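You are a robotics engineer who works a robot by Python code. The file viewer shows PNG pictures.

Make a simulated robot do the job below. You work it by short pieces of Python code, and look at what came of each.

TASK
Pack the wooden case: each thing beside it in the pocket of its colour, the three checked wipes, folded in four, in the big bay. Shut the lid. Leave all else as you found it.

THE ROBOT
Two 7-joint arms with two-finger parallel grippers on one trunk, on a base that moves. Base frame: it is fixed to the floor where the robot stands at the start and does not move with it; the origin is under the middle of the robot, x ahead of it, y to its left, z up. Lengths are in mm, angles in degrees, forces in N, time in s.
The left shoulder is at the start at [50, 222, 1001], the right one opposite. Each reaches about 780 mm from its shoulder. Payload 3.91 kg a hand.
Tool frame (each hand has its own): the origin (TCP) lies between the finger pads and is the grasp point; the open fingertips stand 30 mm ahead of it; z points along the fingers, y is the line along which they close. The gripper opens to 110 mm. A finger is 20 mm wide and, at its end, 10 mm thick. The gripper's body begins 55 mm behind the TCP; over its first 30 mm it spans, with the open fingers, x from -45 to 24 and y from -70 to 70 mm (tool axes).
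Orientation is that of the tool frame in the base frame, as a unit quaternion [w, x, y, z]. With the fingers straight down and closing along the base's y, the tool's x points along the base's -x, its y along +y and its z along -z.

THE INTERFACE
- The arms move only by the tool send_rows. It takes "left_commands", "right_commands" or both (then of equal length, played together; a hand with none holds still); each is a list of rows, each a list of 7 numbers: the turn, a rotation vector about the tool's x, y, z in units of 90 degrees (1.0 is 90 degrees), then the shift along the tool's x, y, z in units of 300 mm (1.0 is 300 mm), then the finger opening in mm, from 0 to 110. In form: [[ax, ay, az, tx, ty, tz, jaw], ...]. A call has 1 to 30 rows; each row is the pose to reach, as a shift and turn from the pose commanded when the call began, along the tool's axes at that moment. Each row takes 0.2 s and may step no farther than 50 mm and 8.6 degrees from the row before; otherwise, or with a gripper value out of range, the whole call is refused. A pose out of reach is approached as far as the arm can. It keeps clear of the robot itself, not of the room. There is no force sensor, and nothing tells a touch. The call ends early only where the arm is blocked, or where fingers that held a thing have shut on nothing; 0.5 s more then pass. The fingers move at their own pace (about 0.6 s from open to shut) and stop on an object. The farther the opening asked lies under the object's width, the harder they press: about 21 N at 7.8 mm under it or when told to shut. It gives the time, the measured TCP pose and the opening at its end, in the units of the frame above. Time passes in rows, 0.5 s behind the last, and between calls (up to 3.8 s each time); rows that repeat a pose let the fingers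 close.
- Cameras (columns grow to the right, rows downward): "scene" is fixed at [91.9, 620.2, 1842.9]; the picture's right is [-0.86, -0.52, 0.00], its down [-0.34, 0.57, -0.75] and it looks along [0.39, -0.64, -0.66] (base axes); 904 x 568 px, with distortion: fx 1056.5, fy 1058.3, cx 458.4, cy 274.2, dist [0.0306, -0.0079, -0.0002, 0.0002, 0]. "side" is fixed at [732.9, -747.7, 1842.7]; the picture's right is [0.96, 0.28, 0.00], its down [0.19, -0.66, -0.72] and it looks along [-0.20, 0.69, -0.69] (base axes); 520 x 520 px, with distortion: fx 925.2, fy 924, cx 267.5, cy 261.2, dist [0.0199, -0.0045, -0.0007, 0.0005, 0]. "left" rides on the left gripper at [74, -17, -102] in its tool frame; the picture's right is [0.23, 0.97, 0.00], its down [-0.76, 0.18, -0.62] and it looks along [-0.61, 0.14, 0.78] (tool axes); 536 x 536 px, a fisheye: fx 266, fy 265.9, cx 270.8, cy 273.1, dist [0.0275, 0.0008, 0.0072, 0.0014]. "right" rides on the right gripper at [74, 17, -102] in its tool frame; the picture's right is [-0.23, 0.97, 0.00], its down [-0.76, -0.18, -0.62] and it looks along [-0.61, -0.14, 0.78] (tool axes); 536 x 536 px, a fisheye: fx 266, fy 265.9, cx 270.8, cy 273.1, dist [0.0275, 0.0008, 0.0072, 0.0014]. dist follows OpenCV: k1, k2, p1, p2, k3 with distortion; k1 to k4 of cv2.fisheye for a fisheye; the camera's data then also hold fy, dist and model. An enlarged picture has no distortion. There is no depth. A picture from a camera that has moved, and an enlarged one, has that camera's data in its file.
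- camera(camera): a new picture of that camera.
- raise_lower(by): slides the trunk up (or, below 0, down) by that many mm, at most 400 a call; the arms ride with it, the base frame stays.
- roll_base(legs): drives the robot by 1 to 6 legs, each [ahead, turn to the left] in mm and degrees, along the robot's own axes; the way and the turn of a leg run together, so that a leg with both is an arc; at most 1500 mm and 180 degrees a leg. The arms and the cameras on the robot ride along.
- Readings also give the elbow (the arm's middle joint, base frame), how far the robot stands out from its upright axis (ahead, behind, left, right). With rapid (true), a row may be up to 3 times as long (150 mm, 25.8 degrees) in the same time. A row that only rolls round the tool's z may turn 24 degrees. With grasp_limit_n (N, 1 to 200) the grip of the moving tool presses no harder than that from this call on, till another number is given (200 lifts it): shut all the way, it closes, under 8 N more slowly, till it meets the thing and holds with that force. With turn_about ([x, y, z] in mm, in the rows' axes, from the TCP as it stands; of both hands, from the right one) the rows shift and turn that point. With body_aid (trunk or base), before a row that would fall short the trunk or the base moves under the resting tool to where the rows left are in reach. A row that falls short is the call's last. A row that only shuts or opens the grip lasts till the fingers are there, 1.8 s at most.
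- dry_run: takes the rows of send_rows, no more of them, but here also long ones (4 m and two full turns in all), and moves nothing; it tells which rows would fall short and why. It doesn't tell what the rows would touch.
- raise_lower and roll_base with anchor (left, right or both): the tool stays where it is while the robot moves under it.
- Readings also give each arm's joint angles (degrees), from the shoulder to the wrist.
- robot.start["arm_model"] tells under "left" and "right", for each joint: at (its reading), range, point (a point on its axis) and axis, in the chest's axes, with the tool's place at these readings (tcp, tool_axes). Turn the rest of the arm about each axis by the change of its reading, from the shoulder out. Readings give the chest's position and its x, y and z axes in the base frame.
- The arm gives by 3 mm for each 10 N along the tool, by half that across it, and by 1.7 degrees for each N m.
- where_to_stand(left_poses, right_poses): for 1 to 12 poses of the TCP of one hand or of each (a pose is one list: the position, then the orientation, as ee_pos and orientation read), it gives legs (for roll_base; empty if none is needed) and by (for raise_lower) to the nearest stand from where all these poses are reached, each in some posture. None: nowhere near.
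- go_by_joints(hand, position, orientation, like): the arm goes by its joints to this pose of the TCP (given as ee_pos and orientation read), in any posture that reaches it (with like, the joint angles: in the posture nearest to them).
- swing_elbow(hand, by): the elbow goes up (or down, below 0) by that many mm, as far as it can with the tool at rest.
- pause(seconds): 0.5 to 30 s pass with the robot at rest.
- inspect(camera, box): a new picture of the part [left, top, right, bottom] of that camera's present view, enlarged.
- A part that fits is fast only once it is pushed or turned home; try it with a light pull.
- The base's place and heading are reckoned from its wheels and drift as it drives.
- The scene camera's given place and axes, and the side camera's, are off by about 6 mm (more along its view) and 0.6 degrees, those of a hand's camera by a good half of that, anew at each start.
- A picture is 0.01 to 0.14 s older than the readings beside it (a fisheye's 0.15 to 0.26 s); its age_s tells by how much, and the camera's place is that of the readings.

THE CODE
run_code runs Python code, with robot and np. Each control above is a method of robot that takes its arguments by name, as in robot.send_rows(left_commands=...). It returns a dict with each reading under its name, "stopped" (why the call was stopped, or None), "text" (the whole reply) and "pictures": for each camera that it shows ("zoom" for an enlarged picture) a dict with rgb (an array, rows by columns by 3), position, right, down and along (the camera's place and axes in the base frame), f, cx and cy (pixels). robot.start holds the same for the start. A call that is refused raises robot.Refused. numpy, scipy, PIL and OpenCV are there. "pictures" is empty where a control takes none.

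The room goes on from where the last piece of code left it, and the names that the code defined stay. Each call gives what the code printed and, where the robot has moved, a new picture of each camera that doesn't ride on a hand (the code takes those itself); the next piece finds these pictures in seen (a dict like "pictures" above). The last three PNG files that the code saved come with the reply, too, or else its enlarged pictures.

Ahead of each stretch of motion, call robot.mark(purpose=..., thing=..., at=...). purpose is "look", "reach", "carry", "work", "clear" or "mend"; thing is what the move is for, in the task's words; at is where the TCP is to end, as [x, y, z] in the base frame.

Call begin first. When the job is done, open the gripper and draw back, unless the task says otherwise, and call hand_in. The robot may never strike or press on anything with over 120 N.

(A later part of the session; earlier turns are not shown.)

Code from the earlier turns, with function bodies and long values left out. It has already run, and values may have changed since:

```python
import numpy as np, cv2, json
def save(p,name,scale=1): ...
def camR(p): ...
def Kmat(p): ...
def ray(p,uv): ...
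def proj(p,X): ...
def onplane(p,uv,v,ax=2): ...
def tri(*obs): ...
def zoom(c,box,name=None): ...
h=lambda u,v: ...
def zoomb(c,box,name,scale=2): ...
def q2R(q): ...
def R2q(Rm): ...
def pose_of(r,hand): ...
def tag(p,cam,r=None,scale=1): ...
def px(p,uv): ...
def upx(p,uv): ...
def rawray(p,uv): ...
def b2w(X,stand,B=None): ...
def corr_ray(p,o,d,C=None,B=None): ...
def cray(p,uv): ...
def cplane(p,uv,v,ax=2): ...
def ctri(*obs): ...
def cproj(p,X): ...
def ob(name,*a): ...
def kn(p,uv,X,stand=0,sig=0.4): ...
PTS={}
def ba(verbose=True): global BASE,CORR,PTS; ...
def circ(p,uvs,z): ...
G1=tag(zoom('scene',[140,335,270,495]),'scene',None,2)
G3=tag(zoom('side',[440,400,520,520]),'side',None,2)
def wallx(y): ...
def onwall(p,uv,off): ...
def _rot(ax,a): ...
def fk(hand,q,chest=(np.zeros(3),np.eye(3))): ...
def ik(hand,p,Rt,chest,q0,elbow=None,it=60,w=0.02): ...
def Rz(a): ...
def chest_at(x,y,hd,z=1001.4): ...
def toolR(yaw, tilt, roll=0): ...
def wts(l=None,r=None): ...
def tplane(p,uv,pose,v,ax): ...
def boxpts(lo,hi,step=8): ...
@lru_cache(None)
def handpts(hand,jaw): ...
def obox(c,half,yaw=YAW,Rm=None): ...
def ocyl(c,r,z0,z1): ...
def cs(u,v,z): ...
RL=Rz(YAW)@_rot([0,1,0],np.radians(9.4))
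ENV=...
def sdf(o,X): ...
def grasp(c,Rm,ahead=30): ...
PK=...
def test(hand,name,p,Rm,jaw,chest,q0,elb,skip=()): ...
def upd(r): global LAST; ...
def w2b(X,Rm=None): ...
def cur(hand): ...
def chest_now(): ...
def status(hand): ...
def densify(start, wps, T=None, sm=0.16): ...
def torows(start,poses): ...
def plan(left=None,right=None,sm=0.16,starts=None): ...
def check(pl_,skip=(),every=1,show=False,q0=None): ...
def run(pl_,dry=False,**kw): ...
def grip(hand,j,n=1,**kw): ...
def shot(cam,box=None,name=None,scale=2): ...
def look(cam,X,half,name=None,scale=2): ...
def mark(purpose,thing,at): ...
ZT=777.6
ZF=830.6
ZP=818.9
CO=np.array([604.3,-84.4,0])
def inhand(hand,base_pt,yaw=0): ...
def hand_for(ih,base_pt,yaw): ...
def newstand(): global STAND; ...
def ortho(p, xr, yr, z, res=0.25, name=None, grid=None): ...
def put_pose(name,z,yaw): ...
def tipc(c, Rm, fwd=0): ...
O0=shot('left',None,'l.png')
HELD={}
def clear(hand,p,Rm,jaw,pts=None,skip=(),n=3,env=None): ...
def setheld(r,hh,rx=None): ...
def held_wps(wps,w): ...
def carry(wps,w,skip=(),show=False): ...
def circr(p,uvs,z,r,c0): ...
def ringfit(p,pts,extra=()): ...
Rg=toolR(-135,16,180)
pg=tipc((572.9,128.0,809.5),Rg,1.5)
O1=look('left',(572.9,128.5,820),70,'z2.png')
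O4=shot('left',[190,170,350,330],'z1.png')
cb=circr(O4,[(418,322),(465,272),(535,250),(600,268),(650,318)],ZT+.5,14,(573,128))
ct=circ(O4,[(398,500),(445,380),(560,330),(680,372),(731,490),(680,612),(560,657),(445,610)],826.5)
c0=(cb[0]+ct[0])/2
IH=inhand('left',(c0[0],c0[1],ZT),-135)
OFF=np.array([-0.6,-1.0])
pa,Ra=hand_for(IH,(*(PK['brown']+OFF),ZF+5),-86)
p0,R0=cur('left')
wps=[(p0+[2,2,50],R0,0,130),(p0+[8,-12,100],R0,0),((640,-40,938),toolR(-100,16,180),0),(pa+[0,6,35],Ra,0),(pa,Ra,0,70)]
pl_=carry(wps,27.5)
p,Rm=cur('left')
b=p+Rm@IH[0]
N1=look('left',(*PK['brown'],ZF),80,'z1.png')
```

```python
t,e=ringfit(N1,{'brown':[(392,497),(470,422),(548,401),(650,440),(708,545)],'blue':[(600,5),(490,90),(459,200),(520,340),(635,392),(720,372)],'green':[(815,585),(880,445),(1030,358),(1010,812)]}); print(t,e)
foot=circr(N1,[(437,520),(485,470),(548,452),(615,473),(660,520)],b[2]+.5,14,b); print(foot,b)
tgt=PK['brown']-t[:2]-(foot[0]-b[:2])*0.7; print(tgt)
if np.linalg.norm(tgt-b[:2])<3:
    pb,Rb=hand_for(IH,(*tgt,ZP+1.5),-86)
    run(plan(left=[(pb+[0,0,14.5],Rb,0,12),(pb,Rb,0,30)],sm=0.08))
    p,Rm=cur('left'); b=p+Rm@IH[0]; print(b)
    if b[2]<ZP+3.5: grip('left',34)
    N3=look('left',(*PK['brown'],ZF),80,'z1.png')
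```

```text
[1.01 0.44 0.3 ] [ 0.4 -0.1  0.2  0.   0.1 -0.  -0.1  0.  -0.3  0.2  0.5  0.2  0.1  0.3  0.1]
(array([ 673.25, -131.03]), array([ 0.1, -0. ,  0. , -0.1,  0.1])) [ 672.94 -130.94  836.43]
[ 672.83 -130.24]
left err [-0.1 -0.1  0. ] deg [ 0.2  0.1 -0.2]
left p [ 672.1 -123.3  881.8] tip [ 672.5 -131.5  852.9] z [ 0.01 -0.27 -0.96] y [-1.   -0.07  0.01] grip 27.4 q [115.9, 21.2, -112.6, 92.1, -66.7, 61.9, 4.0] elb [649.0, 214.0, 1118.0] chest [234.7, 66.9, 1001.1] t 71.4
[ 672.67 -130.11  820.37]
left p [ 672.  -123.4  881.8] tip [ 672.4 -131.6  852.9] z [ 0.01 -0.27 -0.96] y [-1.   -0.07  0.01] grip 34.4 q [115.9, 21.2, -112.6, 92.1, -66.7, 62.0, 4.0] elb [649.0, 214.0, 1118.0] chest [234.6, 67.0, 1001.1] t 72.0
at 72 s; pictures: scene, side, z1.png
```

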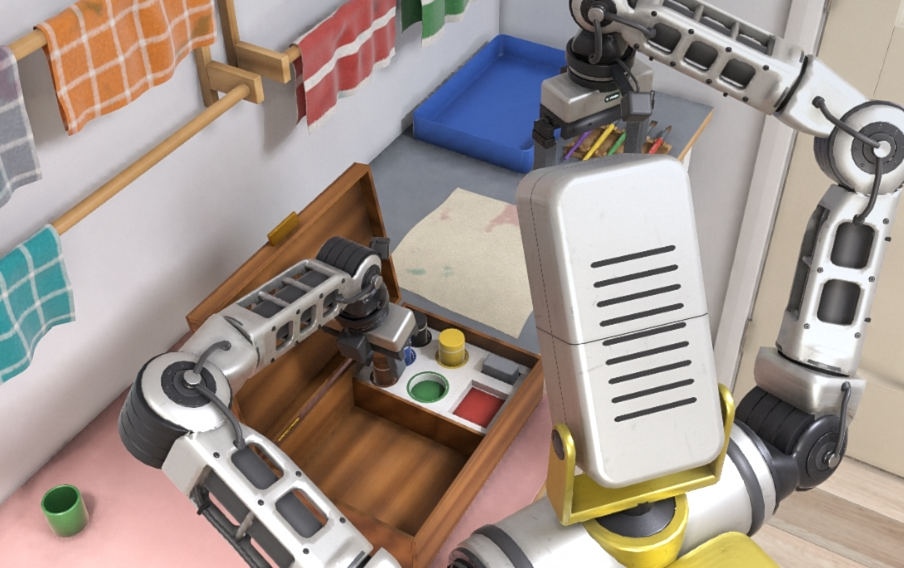

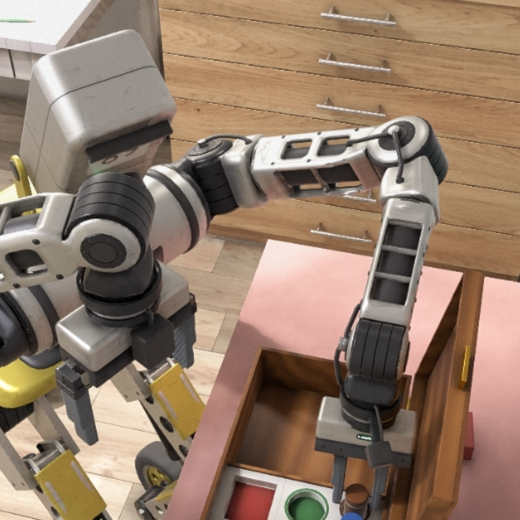

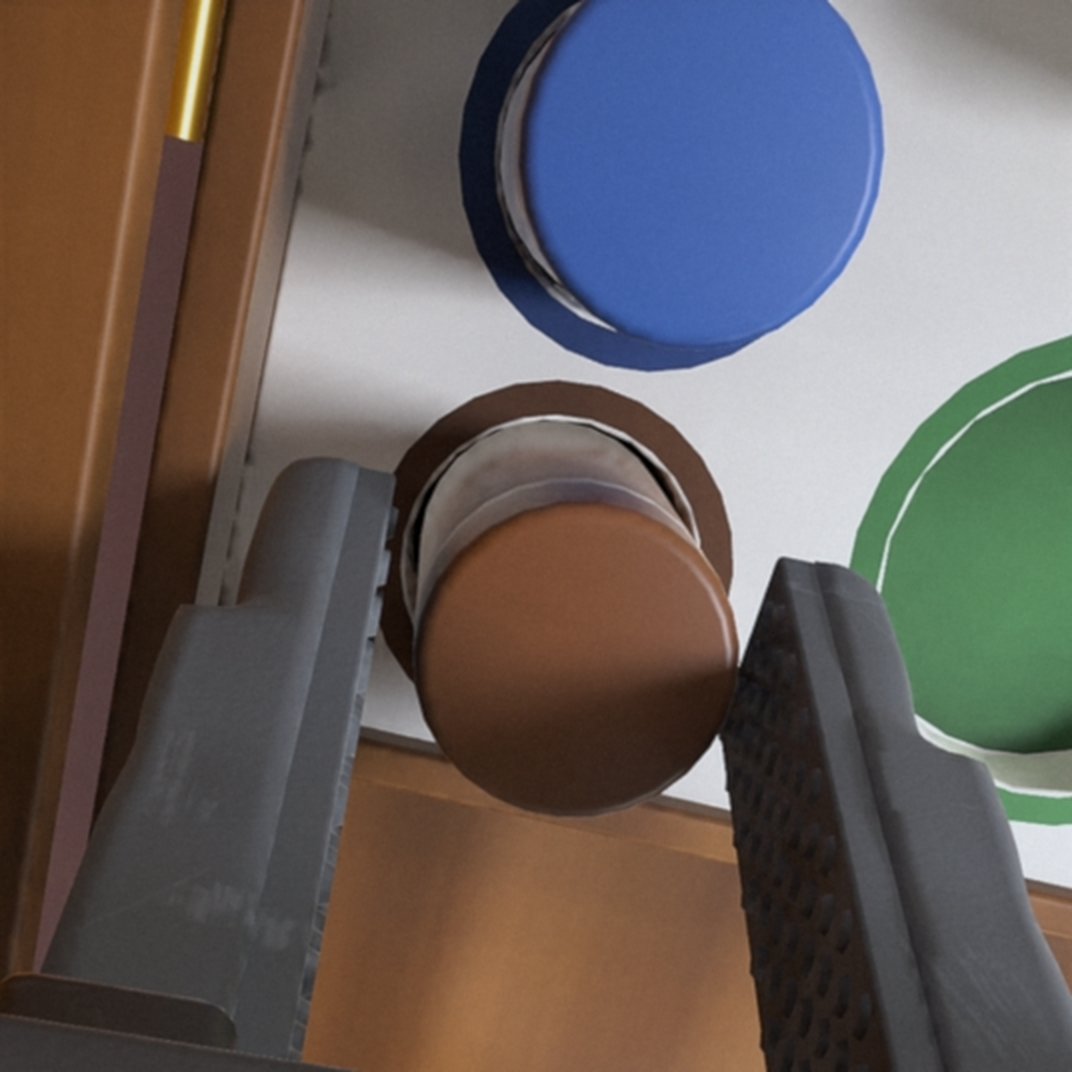

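```python
HELD.clear(); ENV['brown']=ocyl(PK['brown'],14,ZP,ZP+48.6)
rc=[cplane(G1,(930,880),808),cplane(G1,(1192,968),808),cplane(G3,(486,102),808),cplane(G3,(506,408),808),cplane(O0,(841,607),808),cplane(O0,(757,524),808)]; print(np.round(rc,1))
ENV['red']=obox((774.3,43,793),(25.8,29,15.3),10)
for k,(c,hf) in {'cF':(cs(-104,0,816.5),(2.7,160,38)),'cB':(cs(104,0,816.5),(2.7,160,38))}.items(): ENV[k]=obox(c,hf)
for k,c,hf in [('lidP',cs(148,0,959.5),(3,160,107)),('lidL',cs(139.5,157,961),(12,3,107)),('lidR',cs(139.5,-157,961),(12,3,107)),('lidT',cs(156.5,0,1064),(12,160,3)),('lidB',cs(122,0,859),(12,160,3))]: ENV[k]=obox(c,hf,Rm=RL)
for tilt in (46,50,54,58):
  for s in (4,10):
    Rg=toolR(-80,tilt,180); pg=tipc((774.3,43,ZT+23.5),Rg,-s); Rp=toolR(-88.5,tilt,180); pp=tipc((*PK['red'],ZP+24.5),Rp,-s)
    print(tilt,s,clear('left',pg,Rg,66,skip=('red',),n=2),clear('left',pp,Rp,52,skip=('red',),n=3))
```

```text
[[795.5  78.  808. ]
 [744.4  69.1 808. ]
 [796.   78.4 808. ]
 [806.1  21.  808. ]
 [754.2   8.5 808. ]
 [804.8  16.6 808. ]]
46 4 [(0.7, 'fing', 'lidP'), (0.8, 'fing', 'lidL')] [(1.5, 'fing', 'cF'), (4.7, 'fing', 'foam'), (20.0, 'fing', 'div')]
46 10 [(4.6, 'fing', 'lidP'), (4.7, 'fing', 'lidL')] [(1.6, 'fing', 'cF'), (4.7, 'fing', 'foam'), (15.9, 'fing', 'div')]
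50 4 [(4.9, 'fing', 'lidP'), (5.0, 'fing', 'lidL')] [(1.0, 'fing', 'cF'), (4.2, 'fing', 'foam'), (18.4, 'fing', 'div')]
50 10 [(8.8, 'fing', 'lidL'), (8.8, 'fing', 'lidP')] [(1.1, 'fing', 'cF'), (4.2, 'fing', 'foam'), (14.5, 'fing', 'div')]
54 4 [(9.5, 'fing', 'lidL'), (9.5, 'fing', 'lidP')] [(1.0, 'fing', 'cF'), (3.8, 'fing', 'foam'), (16.7, 'fing', 'div')]
54 10 [(13.0, 'fing', 'lidL'), (13.0, 'fing', 'lidP')] [(1.1, 'fing', 'cF'), (3.8, 'fing', 'foam'), (13.1, 'fing', 'div')]
58 4 [(13.6, 'fing', 'cB'), (13.7, 'fing', 'lidL')] [(1.0, 'fing', 'cF'), (3.4, 'fing', 'foam'), (12.3, 'body', 'cF')]
58 10 [(13.6, 'fing', 'cB'), (14.1, 'fing', 'table')] [(1.0, 'fing', 'cF'), (3.4, 'fing', 'foam'), (11.7, 'fing', 'div')]
at 72 s; pictures: none, as the robot has not moved
```

```python
p0,R0=cur('left')
Rg=toolR(-80,52,180); pg=tipc((775,43,ZT+23),Rg,-9); ppre=pg+Rz(-80)@[-42,0,0]+[0,0,14]
wps=[(p0+[0,6,38],R0,35,100),((640,-30,925),toolR(-86,26,180),60),((645,150,905),toolR(-86,44,180),68),((735,160,865),Rg,68),(ppre,Rg,68,140)]
pl_=plan(left=wps); check(pl_,skip=('brown',))
mark('reach','red tin',pg)
run(pl_)
O1=look('left',(775,43,800),85,'z1.png')
```

```text
left 16 rows; worst [((9.0, 'fing', 'cB'), 0), ((16.0, 'fing', 'cB'), 13), ((17.6, 'fing', 'cB'), 14)] end q [ 118.   82. -130.  111.  -53.   33.  -49.]
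left err [-1.   0.5 -1.2] deg [-0.2 -0.2  0.2]
left p [761.1 117.  831.9] tip [765.3  93.6 813.5] z [ 0.14 -0.78 -0.61] y [-0.98 -0.18 -0.  ] grip 67.7 q [111.4, 82.8, -123.3, 112.0, -55.6, 33.8, -47.6] elb [552.0, 486.0, 1010.0] chest [234.6, 67.0, 1000.3] t 75.4
at 75 s; pictures: scene, side, z1.png
```

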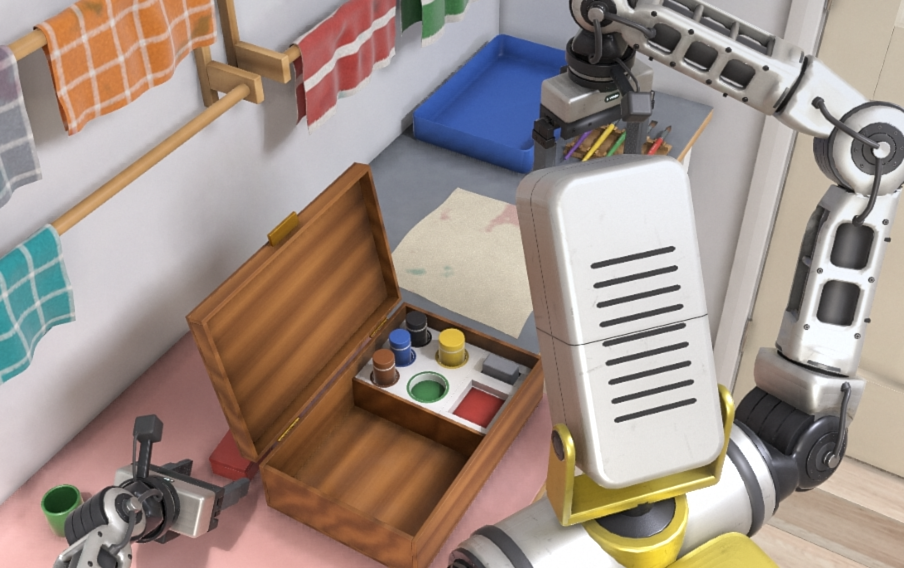

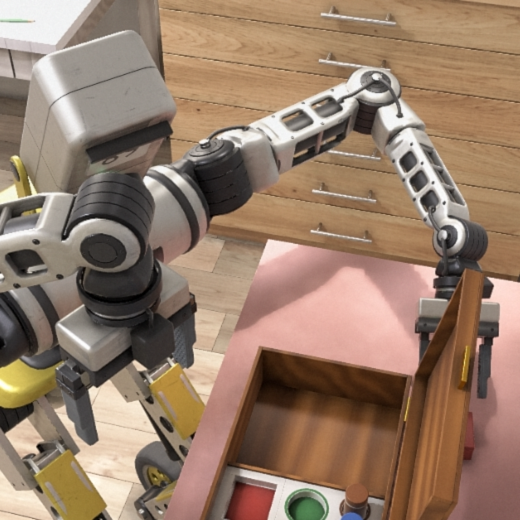

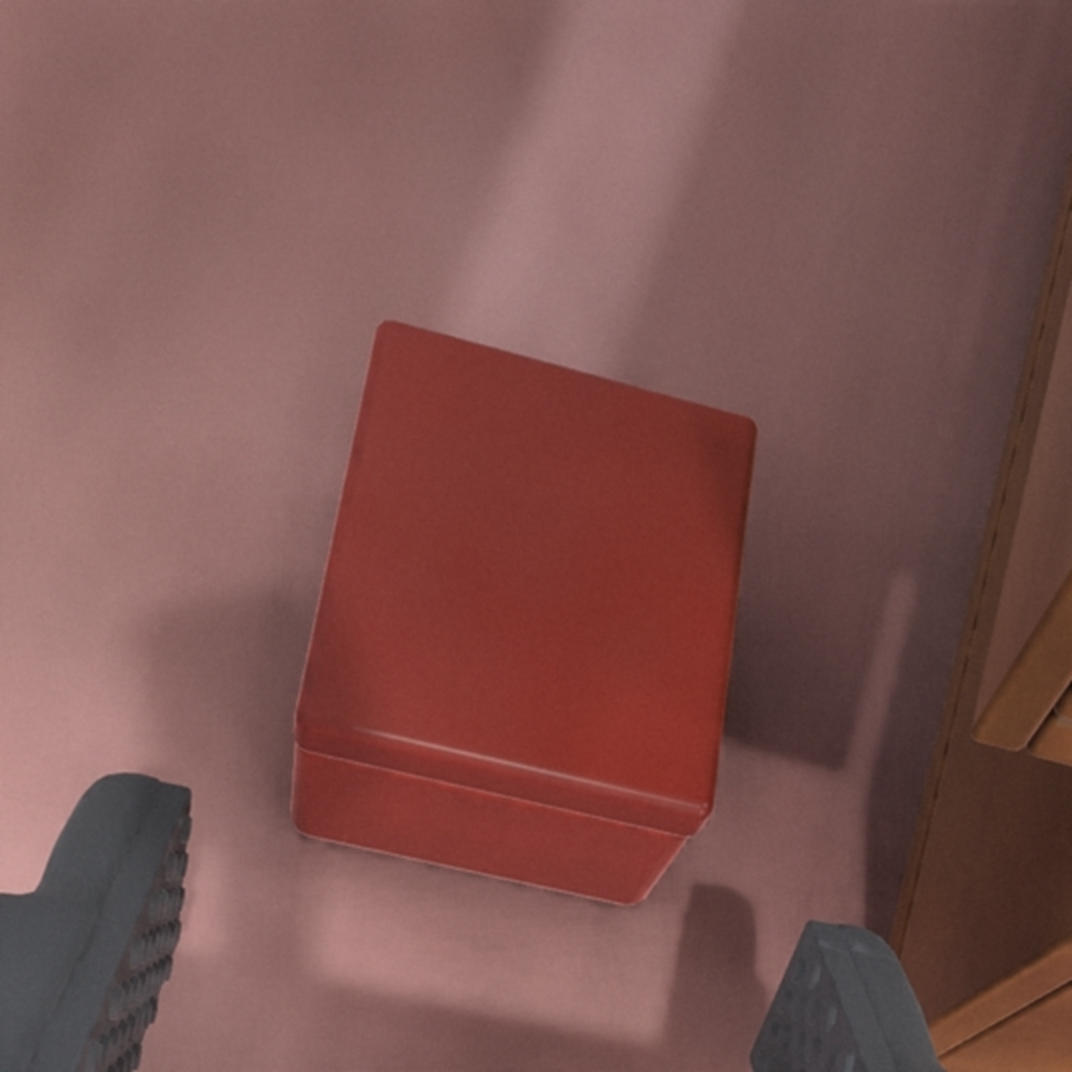

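```python
for z in (806.5,808):
    gc=np.array([cplane(O1,u,z) for u in [(378,318),(758,420),(713,815),(294,720)]]); c0=gc.mean(0)
    d=gc[3]-gc[0]+gc[2]-gc[1]; d2=gc[0]-gc[1]+gc[3]-gc[2]; yw=(np.degrees(np.arctan2(d[1],d[0]))-90+np.degrees(np.arctan2(d2[1],d2[0])))/2
    print(gc.round(1),c0,yw,np.linalg.norm(d)/2,np.linalg.norm(d2)/2)
print(cplane(O1,(292,835),ZT),cplane(O1,(641,907),ZT))
Rg=toolR(yw-90,52,180); pg=tipc((c0[0],c0[1],ZT+23),Rg,-9)
pl_=plan(left=[(pg+Rz(yw-90)@[-22,0,0]+[0,0,4],Rg,66,70),(pg,Rg,64,60)],sm=0.1); check(pl_)
```

```text
[[806.7  14.1 806.5]
 [755.    5.1 806.5]
 [744.7  64.  806.5]
 [796.7  73.  806.5]] [775.78  39.05 806.5 ] 9.827350515070414 59.708682630048415 52.57102172502589
[[806.3  15.6 808. ]
 [755.2   6.7 808. ]
 [745.   64.9 808. ]
 [796.4  73.8 808. ]] [775.75  40.23 808.  ] 9.827350515070414 59.09894373442747 52.034171884829355
[795.55  73.69 777.6 ] [745.35  64.5  777.6 ]
left 6 rows; worst [((5.2, 'fing', 'red'), 3), ((5.2, 'fing', 'red'), 4), ((5.2, 'fing', 'red'), 5)] end q [ 108.   73. -124.  109.  -54.   27.  -45.]
at 75 s; pictures: none, as the robot has not moved
```

```python
run(pl_)
grip('left',0,grasp_limit_n=12)
O4=shot('left',[170,130,370,330],'z1.png')
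```

```text
left err [-0.  -0.7  0.4] deg [ 0.1  0.1 -0.2]
left p [770.2  71.7 819.5] tip [774.1  48.4 801. ] z [ 0.13 -0.78 -0.62] y [-0.99 -0.17  0.  ] grip 64.6 q [107.5, 72.8, -122.9, 108.6, -55.2, 27.4, -44.4] elb [590.0, 452.0, 1021.0] chest [234.6, 67.0, 1000.3] t 76.9
left p [770.7  72.1 819.7] tip [774.6  48.8 801.1] z [ 0.13 -0.78 -0.62] y [-0.99 -0.17 -0.  ] grip 52.0 q [107.4, 72.8, -122.9, 108.6, -55.1, 27.4, -44.5] elb [590.0, 452.0, 1021.0] chest [234.6, 67.0, 1000.3] t 78.0
at 78 s; pictures: scene, side, z1.png
```

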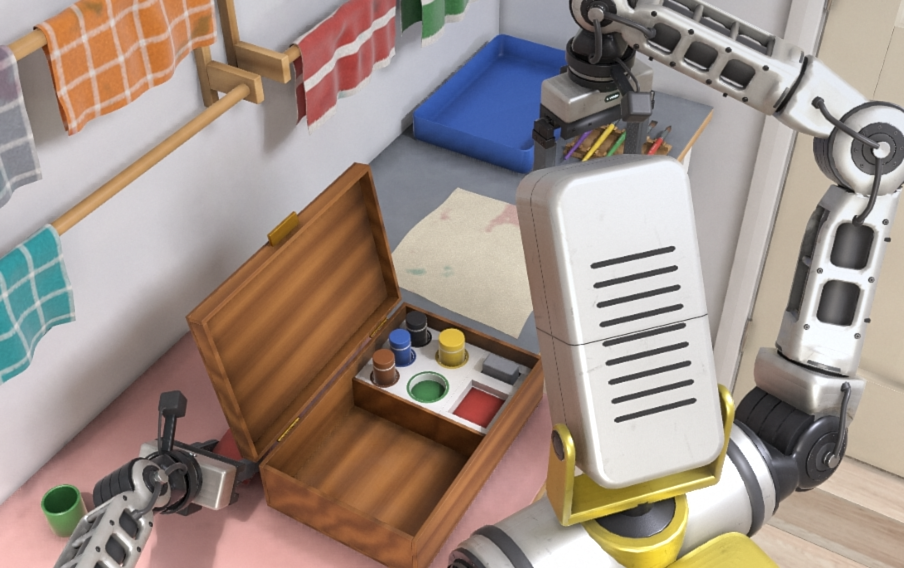

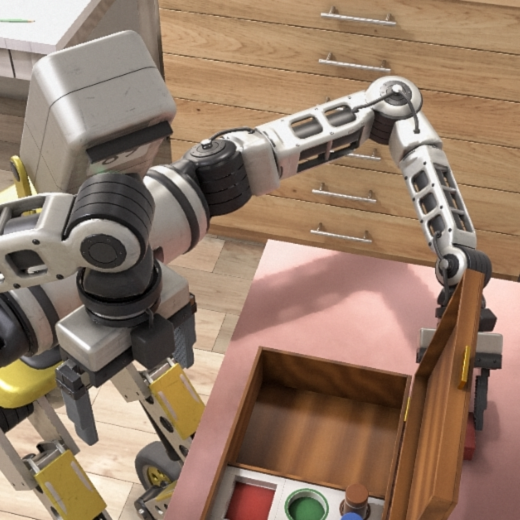

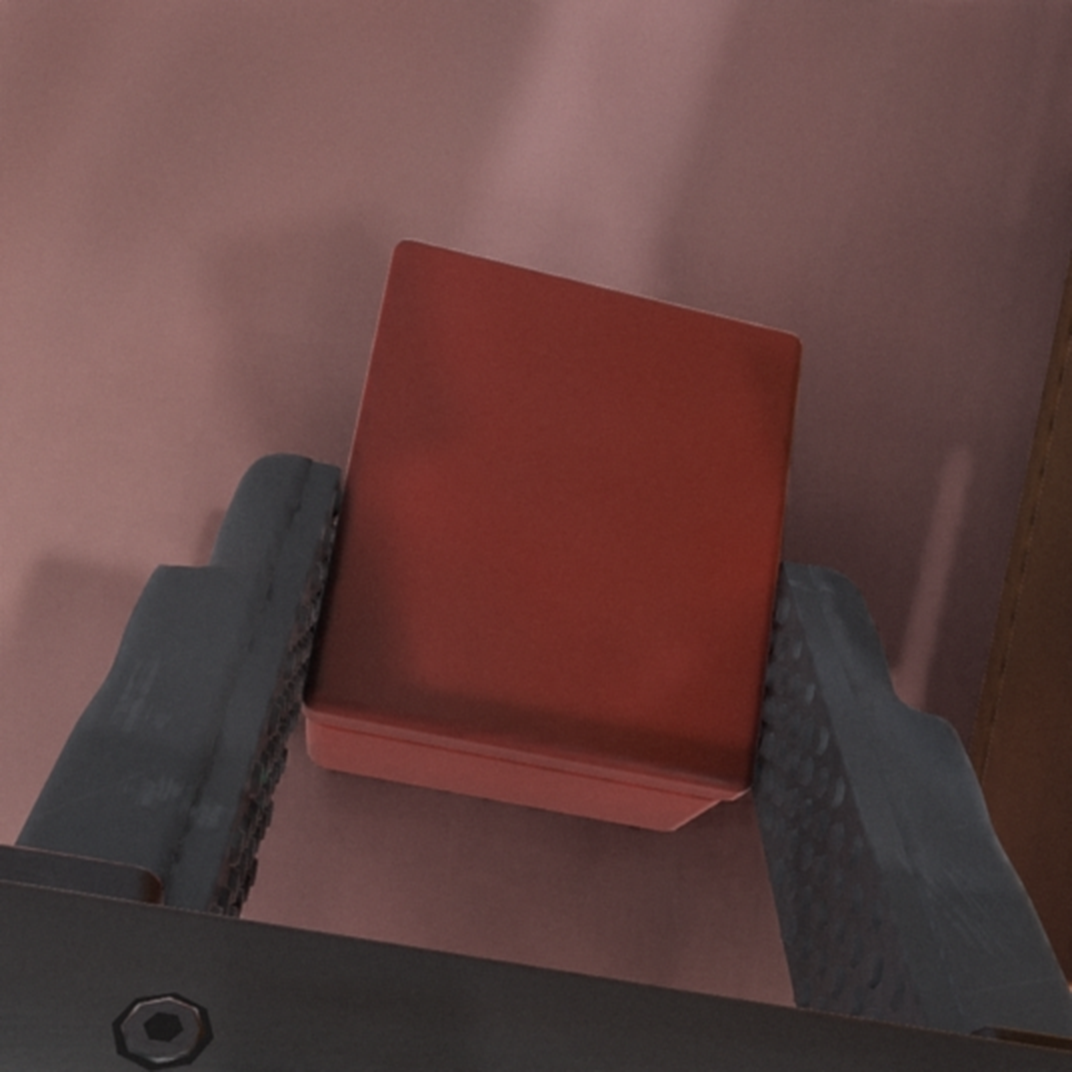

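```python
gc=np.array([cplane(O4,u,807.5) for u in [(396,236),(803,336),(749,790),(304,703)]]); c0=gc.mean(0)
d=gc[3]-gc[0]+gc[2]-gc[1]; d2=gc[0]-gc[1]+gc[3]-gc[2]; yw=(np.degrees(np.arctan2(d[1],d[0]))-90+np.degrees(np.arctan2(d2[1],d2[0])))/2
print(c0,yw,np.linalg.norm(d)/2,np.linalg.norm(d2)/2)
IH=inhand('left',(c0[0],c0[1],ZT),yw-90); setheld(29.5,31,26); del ENV['red']
print([np.degrees(np.arctan2(*(PTS[a]-PTS[b_])[[1,0]])).round(2) for a,b_ in [('redBR','redFR'),('redBL','redFL'),('redBL','redBR'),('redFL','redFR'),('rimBL','rimBR'),('rimFL','rimFR')]],np.linalg.norm(PTS['redBR']-PTS['redFR']),np.linalg.norm(PTS['redBL']-PTS['redBR']))
OFF=np.array([-0.6,-2.0])
pa,Ra=hand_for(IH,(*(PK['red']+OFF),ZF+5),1.8-90)
p0,R0=cur('left')
wps=[(p0+[-2,14,9],R0,0,60),((758,150,850),R0,0,180),((700,190,890),toolR(-84,52,180),0),((645,165,925),Ra,0),((610,-20,925),Ra,0),(pa+[3,10,40],Ra,0),(pa,Ra,0,70)]
pl_=carry(wps,52,show=True)
```

```text
[776.6   40.13 807.5 ] 9.21835011032708 60.27849936756624 52.13280369783096
[np.float64(1.15), np.float64(2.34), np.float64(91.82), np.float64(91.7), np.float64(91.94), np.float64(91.88)] 54.5696868268765 62.621457813469725
left 0 [770.  77. 823.] [ 108.   74. -123.  109.  -55.   28.  -45.] e0.0 [ 589.  453. 1021.] (8.7, 'fing', 'lidP')
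left 1 [768.  90. 829.] [ 109.   77. -123.  110.  -55.   31.  -45.] e0.0 [ 579.  464. 1018.] (12.0, 'fing', 'lidL')
left 2 [763. 114. 838.] [ 111.   82. -122.  111.  -55.   35.  -47.] e0.0 [ 559.  481. 1012.] (19.8, 'fing', 'lidP')
left 3 [752. 143. 852.] [ 114.   89. -121.  113.  -56.   42.  -48.] e0.0 [ 532.  500. 1000.] (13.3, 'held', 'lidL')
left 4 [729. 167. 869.] [ 117.   96. -118.  117.  -58.   50.  -47.] e0.0 [501. 515. 985.] (23.0, 'held', 'lidB')
left 5 [700. 178. 890.] [ 120.  102. -114.  122.  -58.   57.  -45.] e0.0 [477. 524. 971.] (35.6, 'held', 'cL')
left 6 [670. 171. 909.] [ 121.  105. -110.  128.  -59.   60.  -40.] e0.0 [467. 527. 965.] (32.9, 'held', 'cL')
left 7 [647. 147. 921.] [ 122.  102. -109.  133.  -60.   58.  -34.] e0.0 [477. 524. 971.] (25.6, 'held', 'cL')
left 8 [635. 110. 925.] [ 121.   96. -109.  136.  -64.   52.  -25.] e0.0 [505. 514. 989.] (28.1, 'held', 'cL')
left 9 [627.  69. 925.] [ 120.   86. -110.  138.  -70.   45.  -14.] e0.0 [ 540.  494. 1013.] (28.7, 'held', 'cL')
left 10 [619.  28. 925.] [ 120.   76. -111.  138.  -78.   38.   -2.] e0.0 [ 576.  464. 1038.] (48.7, 'body', 'lidL')
left 11 [608. -12. 924.] [ 120.   66. -112.  137.  -88.   34.   13.] e0.0 [ 606.  425. 1063.] (55.9, 'held', 'div')
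left 12 [590. -49. 923.] [ 120.   55. -112.  136. -100.   32.   29.] e0.0 [ 628.  382. 1085.] (43.4, 'held', 'div')
left 13 [568. -82. 919.] [ 118.   46. -110.  135. -111.   32.   45.] e0.0 [ 644.  338. 1097.] (40.3, 'held', 'div')
left 14 [ 553. -106.  913.] [ 115.   39. -108.  134. -118.   35.   54.] e0.0 [ 654.  303. 1097.] (28.9, 'held', 'cF')
left 15 [ 547. -117.  902.] [ 112.   37. -107.  133. -123.   36.   58.] e0.0 [ 659.  286. 1089.] (18.2, 'held', 'cF')
left 16 [ 545. -121.  890.] [ 109.   36. -108.  133. -127.   37.   60.] e0.0 [ 663.  279. 1079.] (10.0, 'fing', 'cF')
left 17 [ 544. -123.  881.] [ 108.   35. -108.  133. -130.   37.   61.] e0.0 [ 666.  275. 1072.] (4.4, 'fing', 'cF')
left 18 [ 544. -123.  878.] [ 107.   35. -108.  133. -130.   38.   61.] e0.0 [ 666.  274. 1069.] (4.1, 'fing', 'cF')
left 19 [ 544. -124.  878.] [ 107.   35. -108.  133. -131.   38.   61.] e0.0 [ 666.  274. 1069.] (4.1, 'fing', 'cF')
left 20 rows; worst [((4.1, 'fing', 'cF'), 18), ((4.1, 'fing', 'cF'), 19), ((4.4, 'fing', 'cF'), 17)] end q [ 107.   35. -108.  133. -131.   38.   61.]
at 78 s; pictures: none, as the robot has not moved
```

```python
mark('carry','red tin',put_pose('red',ZP,-88.2)[0])
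run(pl_)
p,Rm=cur('left'); b=p+Rm@IH[0]; print('base',b,PK['red'])
N1=shot('left',[150,110,390,350],'z1.png'); N2=look('right',(*PK['red'],ZF+10),34,'z2.png')
```

```text
left err [ 0.6 -0.8  0.5] deg [-0.2  0.1  0.2]
left p [ 544.7 -124.3  878.2] tip [ 545.7 -147.9  859.7] z [ 0.03 -0.79 -0.62] y [-1.   -0.04  0.  ] grip 52.0 q [103.4, 35.5, -104.3, 132.6, -129.5, 39.8, 58.5] elb [668.0, 279.0, 1054.0] chest [234.7, 67.0, 1000.5] t 82.1
base [ 546.51 -156.88  836.18] [ 546.51 -154.  ]
at 82 s; pictures: scene, side, z1.png, z2.png
```

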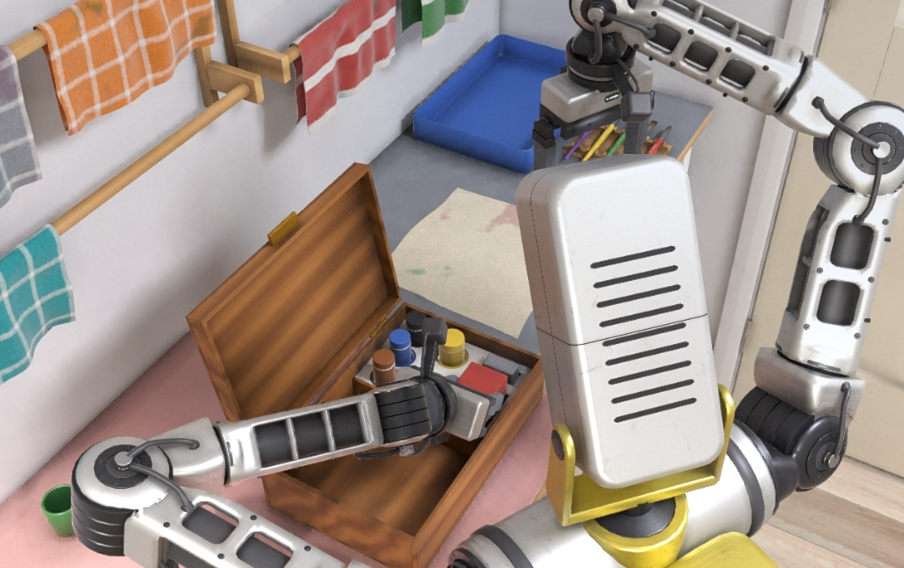

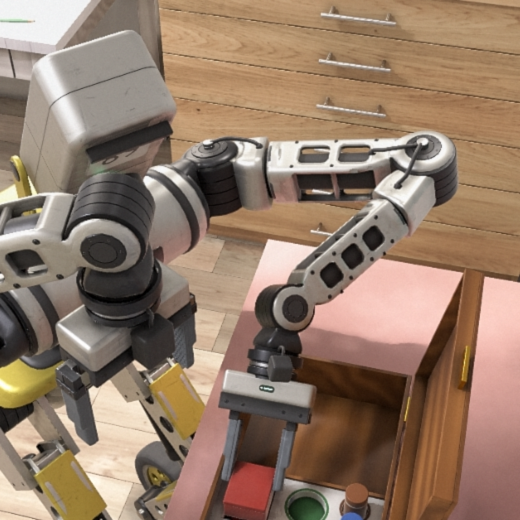

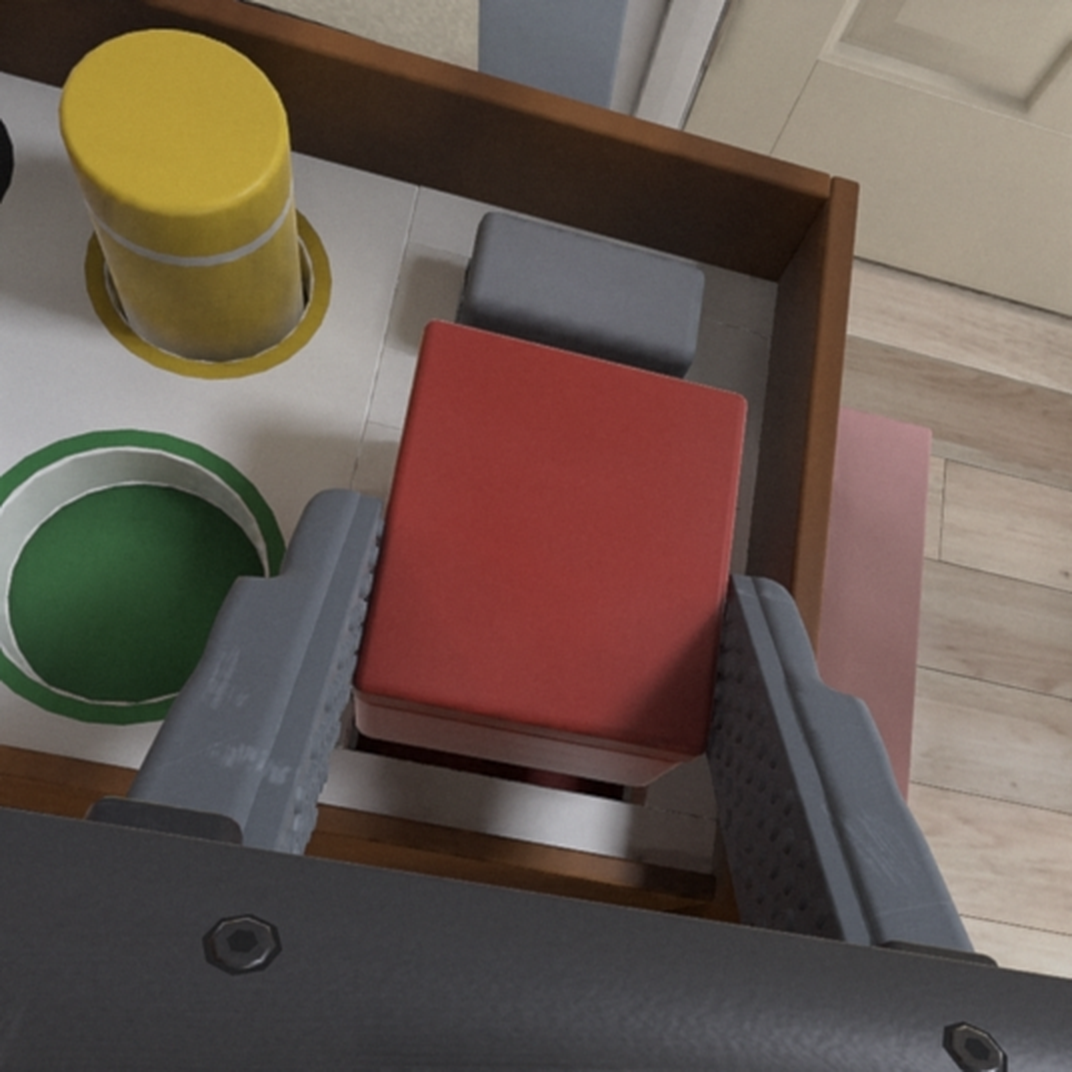

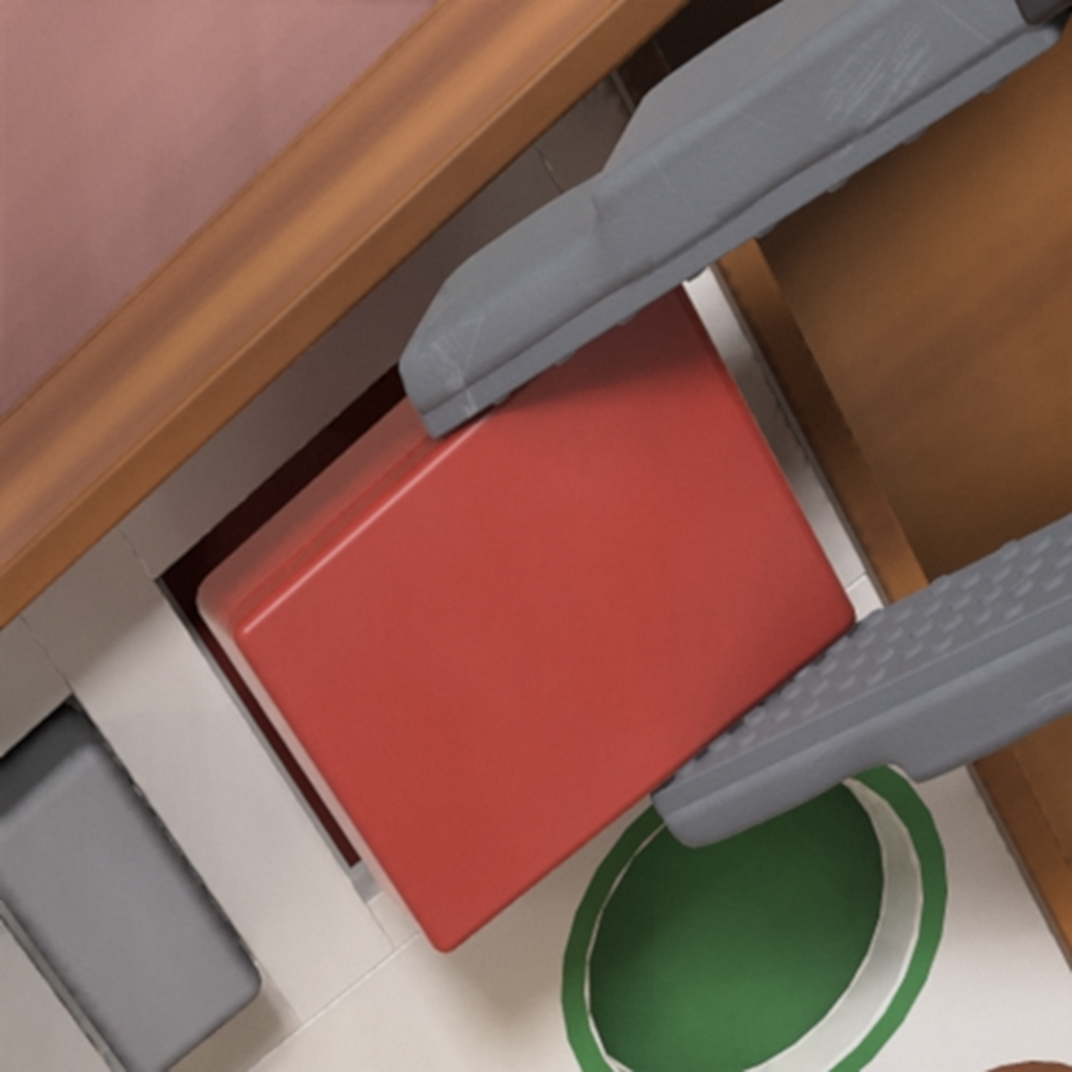

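```python
t,e=ringfit(N1,{'yellow':[(85,270),(125,350),(210,379),(295,355),(331,285)],'green':[(5,470),(130,429),(235,468),(284,545),(120,723),(20,697)]},extra=[((859,184),PTS['rimFR'])]); print(t,e)
print('pocket L corners (left cam)',cplane(N1,(338,749),ZF),cplane(N1,(645,804),ZF),PTS['redBL'],PTS['redFL'])
print('tin L bottom corners',cplane(N1,(355,733),b[2]),cplane(N1,(648,787),b[2]))
print('tin top',np.array([cplane(N1,u,b[2]+30) for u in [(427,318),(748,397),(706,745),(355,684)]]).mean(0))
print('right cam: pocket FR,BR',cplane(N2,(157,579),ZF),cplane(N2,(367,906),ZF),'tin FR bottom',cplane(N2,(192,594),b[2]),'top',cplane(N2,(236,630),b[2]+30),cplane(N2,(443,957),b[2]+30),cplane(N2,(858,617),b[2]+30))
print(ctri((N1,(748,397)),(N2,(236,630))),ctri((N1,(427,318)),(N2,(443,957))),ctri((N1,(355,684)),(N2,(858,617))))
```

```text
[0.13 2.66 0.49] [-0.2  0.5  0.3  0.5  0.2  0.9  0.5  0.  -0.4 -0.8  0.  -0.8  0.6]
pocket L corners (left cam) [ 573.8  -123.62  830.6 ] [ 518.16 -125.81  830.6 ] [ 572.76 -121.88  830.56] [ 518.36 -124.1   830.18]
tin L bottom corners [ 571.28 -125.8   836.18] [ 519.55 -127.71  836.18]
tin top [ 546.4  -156.95  866.18]
right cam: pocket FR,BR [ 519.16 -186.6   830.6 ] [ 574.52 -185.46  830.6 ] tin FR bottom [ 522.37 -184.22  836.18] top [ 521.83 -183.9   866.18] [ 573.8  -182.83  866.18] [ 571.12 -122.53  866.18]
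(array([ 521.6, -184.6,  869.5]), [0.8, 0.8]) (array([ 573. , -183.2,  869.2]), [0.4, 0.4]) (array([ 570. , -124. ,  871.1]), [0.9, 0.9])
at 82 s; pictures: none, as the robot has not moved
```

```python
pb,Rb=hand_for(IH,(546.6,-156.5,ZP+2.8),1.8-90)
run(plan(left=[(pb,Rb,0,25)],sm=0.08))
p,Rm=cur('left'); b=p+Rm@IH[0]; print(b)
N3=shot('left',[150,110,390,350],'z2.png')
if b[2]<ZP+4.5:
    grip('left',57)
N4=shot('left',[150,110,390,350],'z1.png'); N2=look('right',(*PK['red'],ZF+10),34,'z3.png')
```

```text
left err [-0.6  0.2 -0.1] deg [-0.   0.2  0.2]
left p [ 544.2 -123.8  863.7] tip [ 545.2 -147.4  845.2] z [ 0.03 -0.79 -0.62] y [-1.   -0.04  0.  ] grip 52.0 q [101.1, 35.3, -105.6, 132.6, -133.7, 39.7, 60.0] elb [670.0, 277.0, 1045.0] chest [234.7, 67.0, 1001.2] t 83.2
[ 545.95 -156.29  821.62]
left p [ 544.1 -123.8  863.8] tip [ 545.1 -147.4  845.3] z [ 0.03 -0.79 -0.62] y [-1.   -0.04  0.  ] grip 57.1 q [101.1, 35.3, -105.6, 132.5, -133.6, 39.7, 60.0] elb [670.0, 277.0, 1045.0] chest [234.5, 67.0, 1001.2] t 83.8
at 84 s; pictures: scene, side, z2.png, z1.png, z3.png
```

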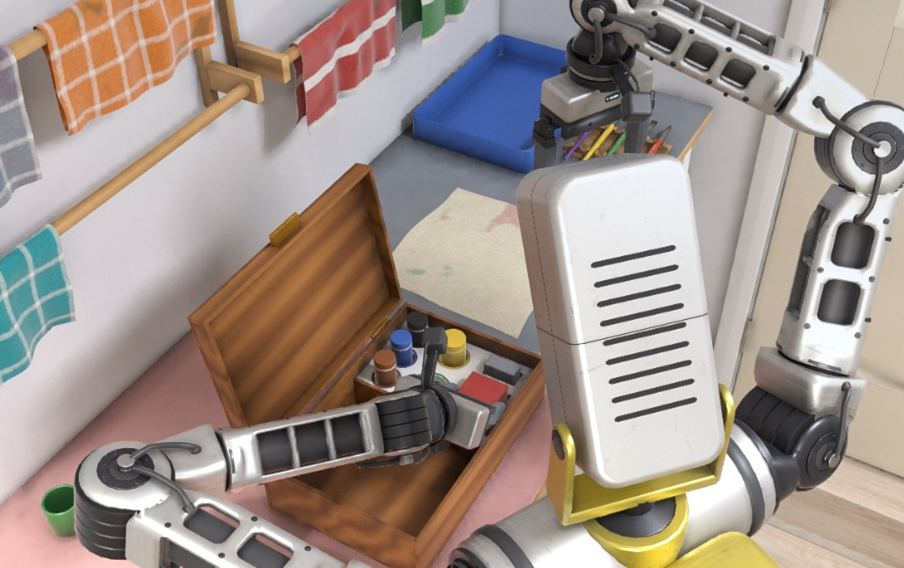

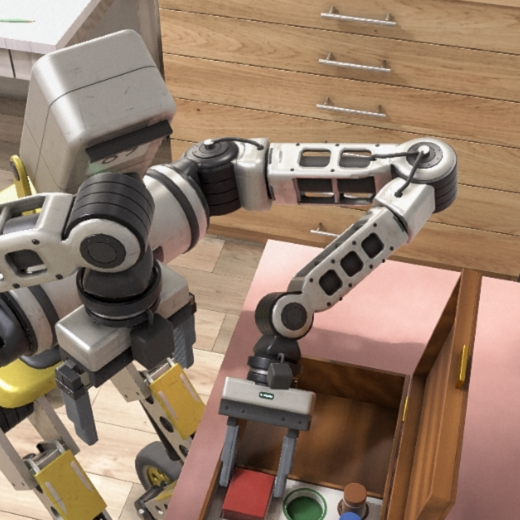

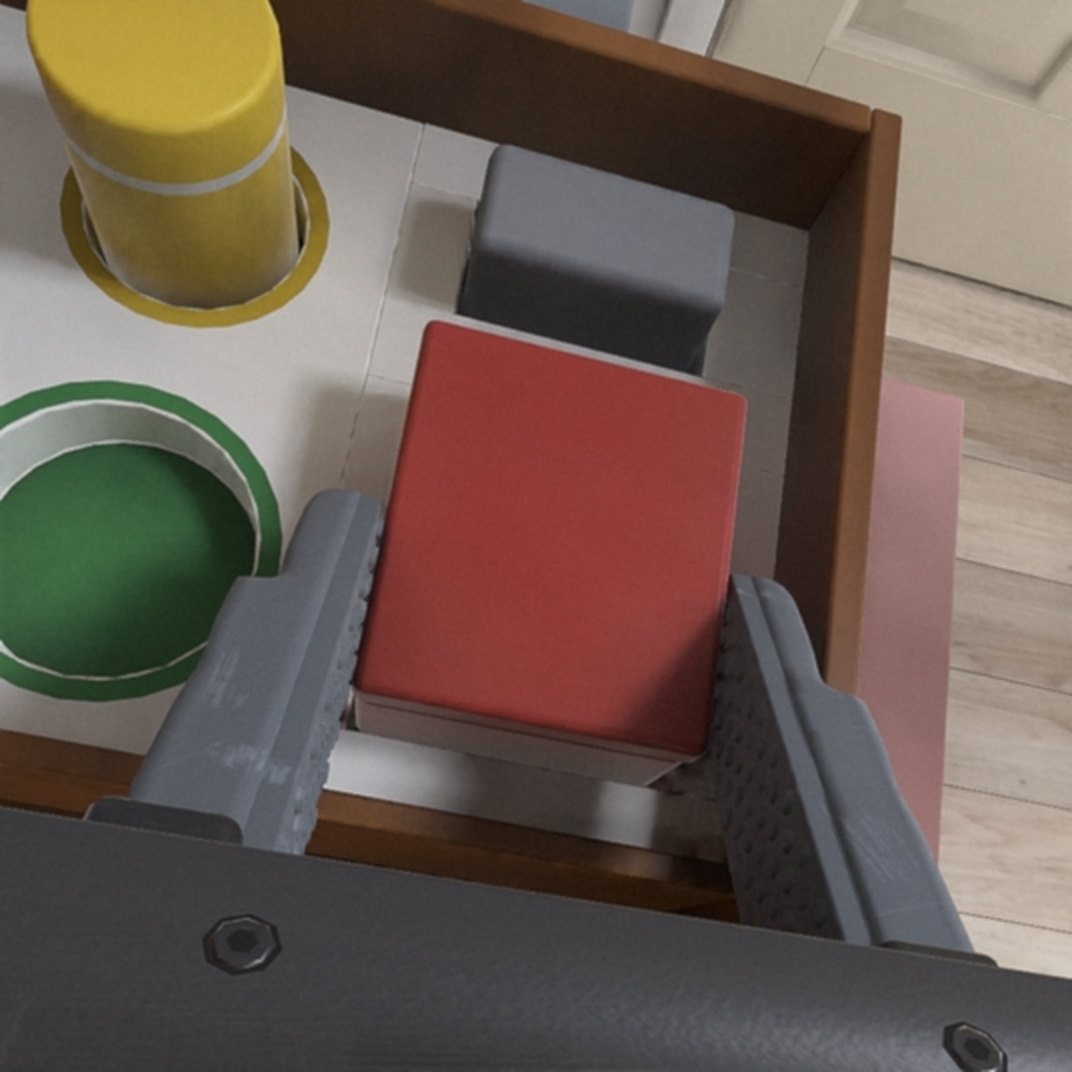

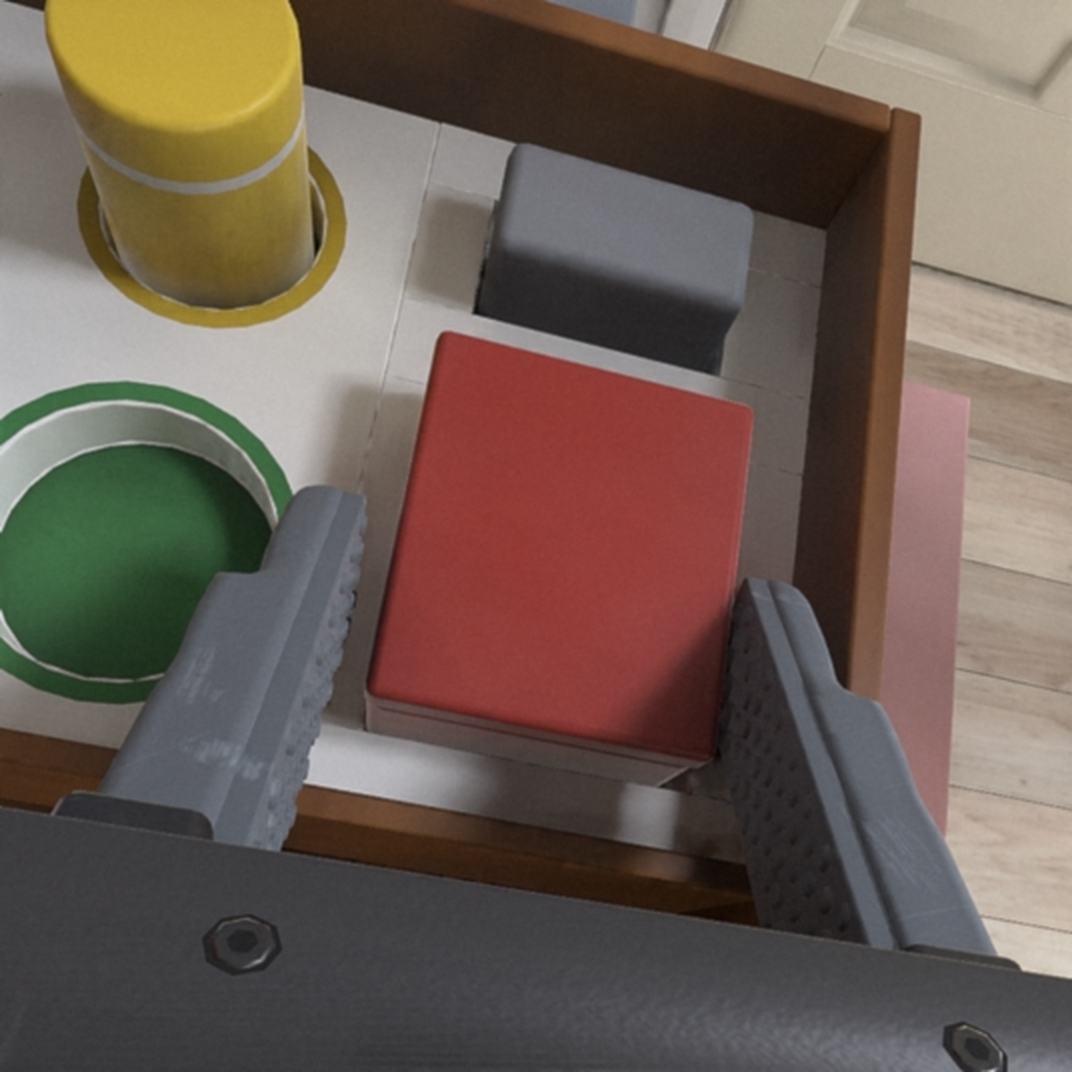

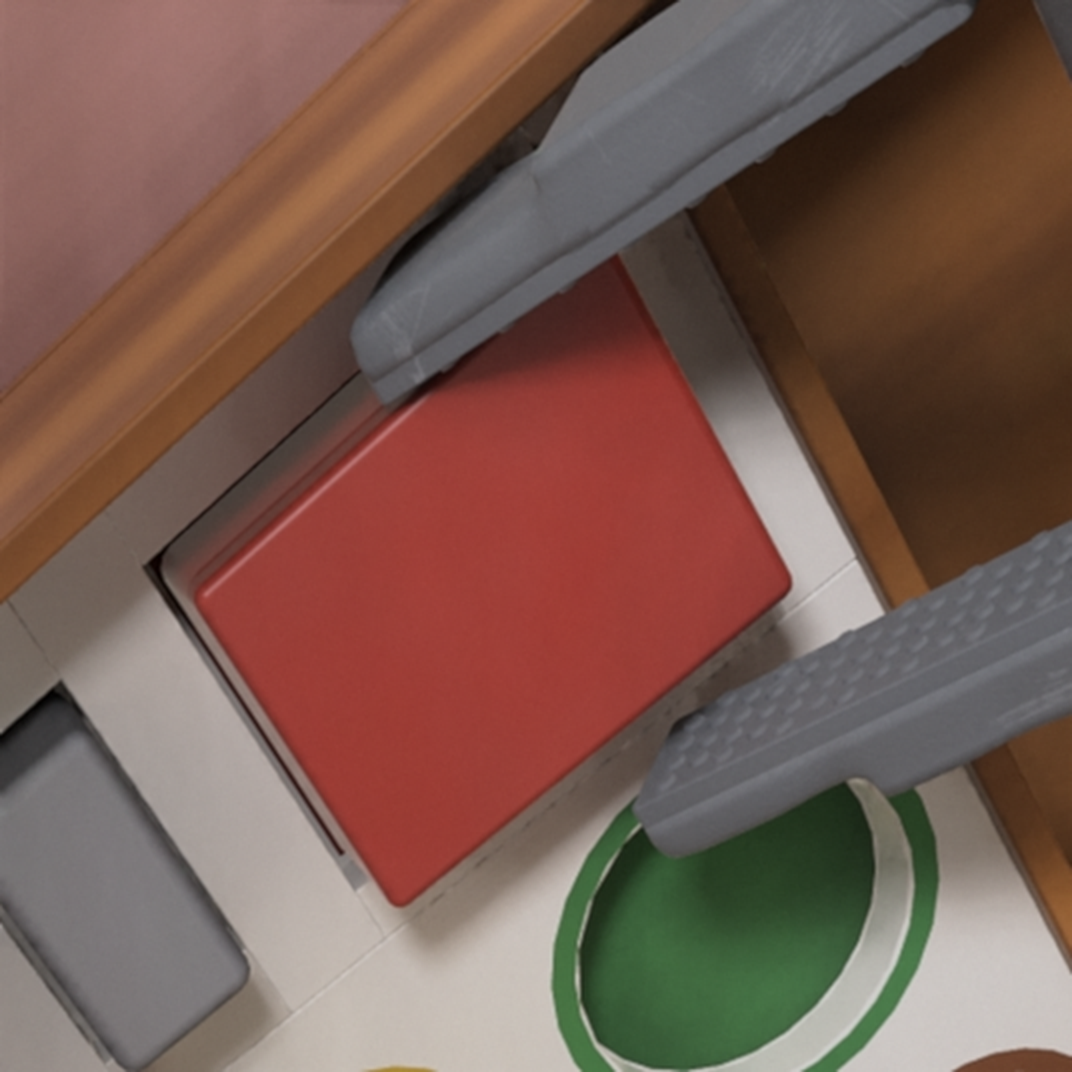

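```python
HELD.clear(); SH=np.array([-2.3,0.]); 
for k in PK: PK[k]=np.array(PK[k])+SH
CO=CO+[-2.3,0,0]
def setcase():
    ENV.update({'cF':obox(cs(-104,0,816.5),(3,160,38)),'cB':obox(cs(104,0,816.5),(3,160,38)),'cL':obox(cs(0,157,816.5),(107,3,38)),'cR':obox(cs(0,-157,816.5),(107,3,38)),
     'foam':obox(cs(0,-91,805),(101,63.5,26)),'div':obox(cs(0,-25,808),(101,2.5,29)),'cfloor':obox(cs(0,0,780.5),(107,160,3))})
    for k,c,hf in [('lidP',cs(148,0,959.5),(3,160,107)),('lidL',cs(139.5,157,961),(12,3,107)),('lidR',cs(139.5,-157,961),(12,3,107)),('lidT',cs(156.5,0,1064),(12,160,3)),('lidB',cs(122,0,859),(12,160,3)),('latch',cs(163,0,1076),(3,25,9))]: ENV[k]=obox(c,hf,Rm=RL)
    for k,r_,hh in [('black',14,48.6),('blue',14,48.6),('brown',14,48.6),('yellow',17,46)]: ENV[k]=ocyl(PK[k],r_,ZP,ZP+hh)
    ENV['grey']=obox((*PK['grey'],ZP+14),(22,10.6,14)); ENV['red']=obox((*PK['red'],ZP+15.5),(26,29.5,15.5))
setcase(); ENV['green']=ocyl((892.5,217.5),22.2,ZT,822)
p0,R0=cur('left')
Rg=toolR(-40,40,180); pg=tipc((892.5,217.5,805.5),Rg,3); ppre=pg+Rz(-40)@[-34,0,0]+[0,0,12]
wps=[(p0+[0,0,22],R0,57,50),(p0+[4,12,50],R0,57,120),((625,10,922),toolR(-85,46,180),62),((655,175,905),toolR(-78,42,180),62),((770,255,860),toolR(-50,40,180),62),(ppre,Rg,62,160)]
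pl_=plan(left=wps); check(pl_,skip=('red','cF'))
```

```text
left 20 rows; worst [((10.7, 'fing', 'foam'), 0), ((16.7, 'fing', 'green'), 18), ((16.7, 'fing', 'green'), 19)] end q [ 121.   89. -124.  104.  -91.   47.    1.]
at 84 s; pictures: none, as the robot has not moved
```

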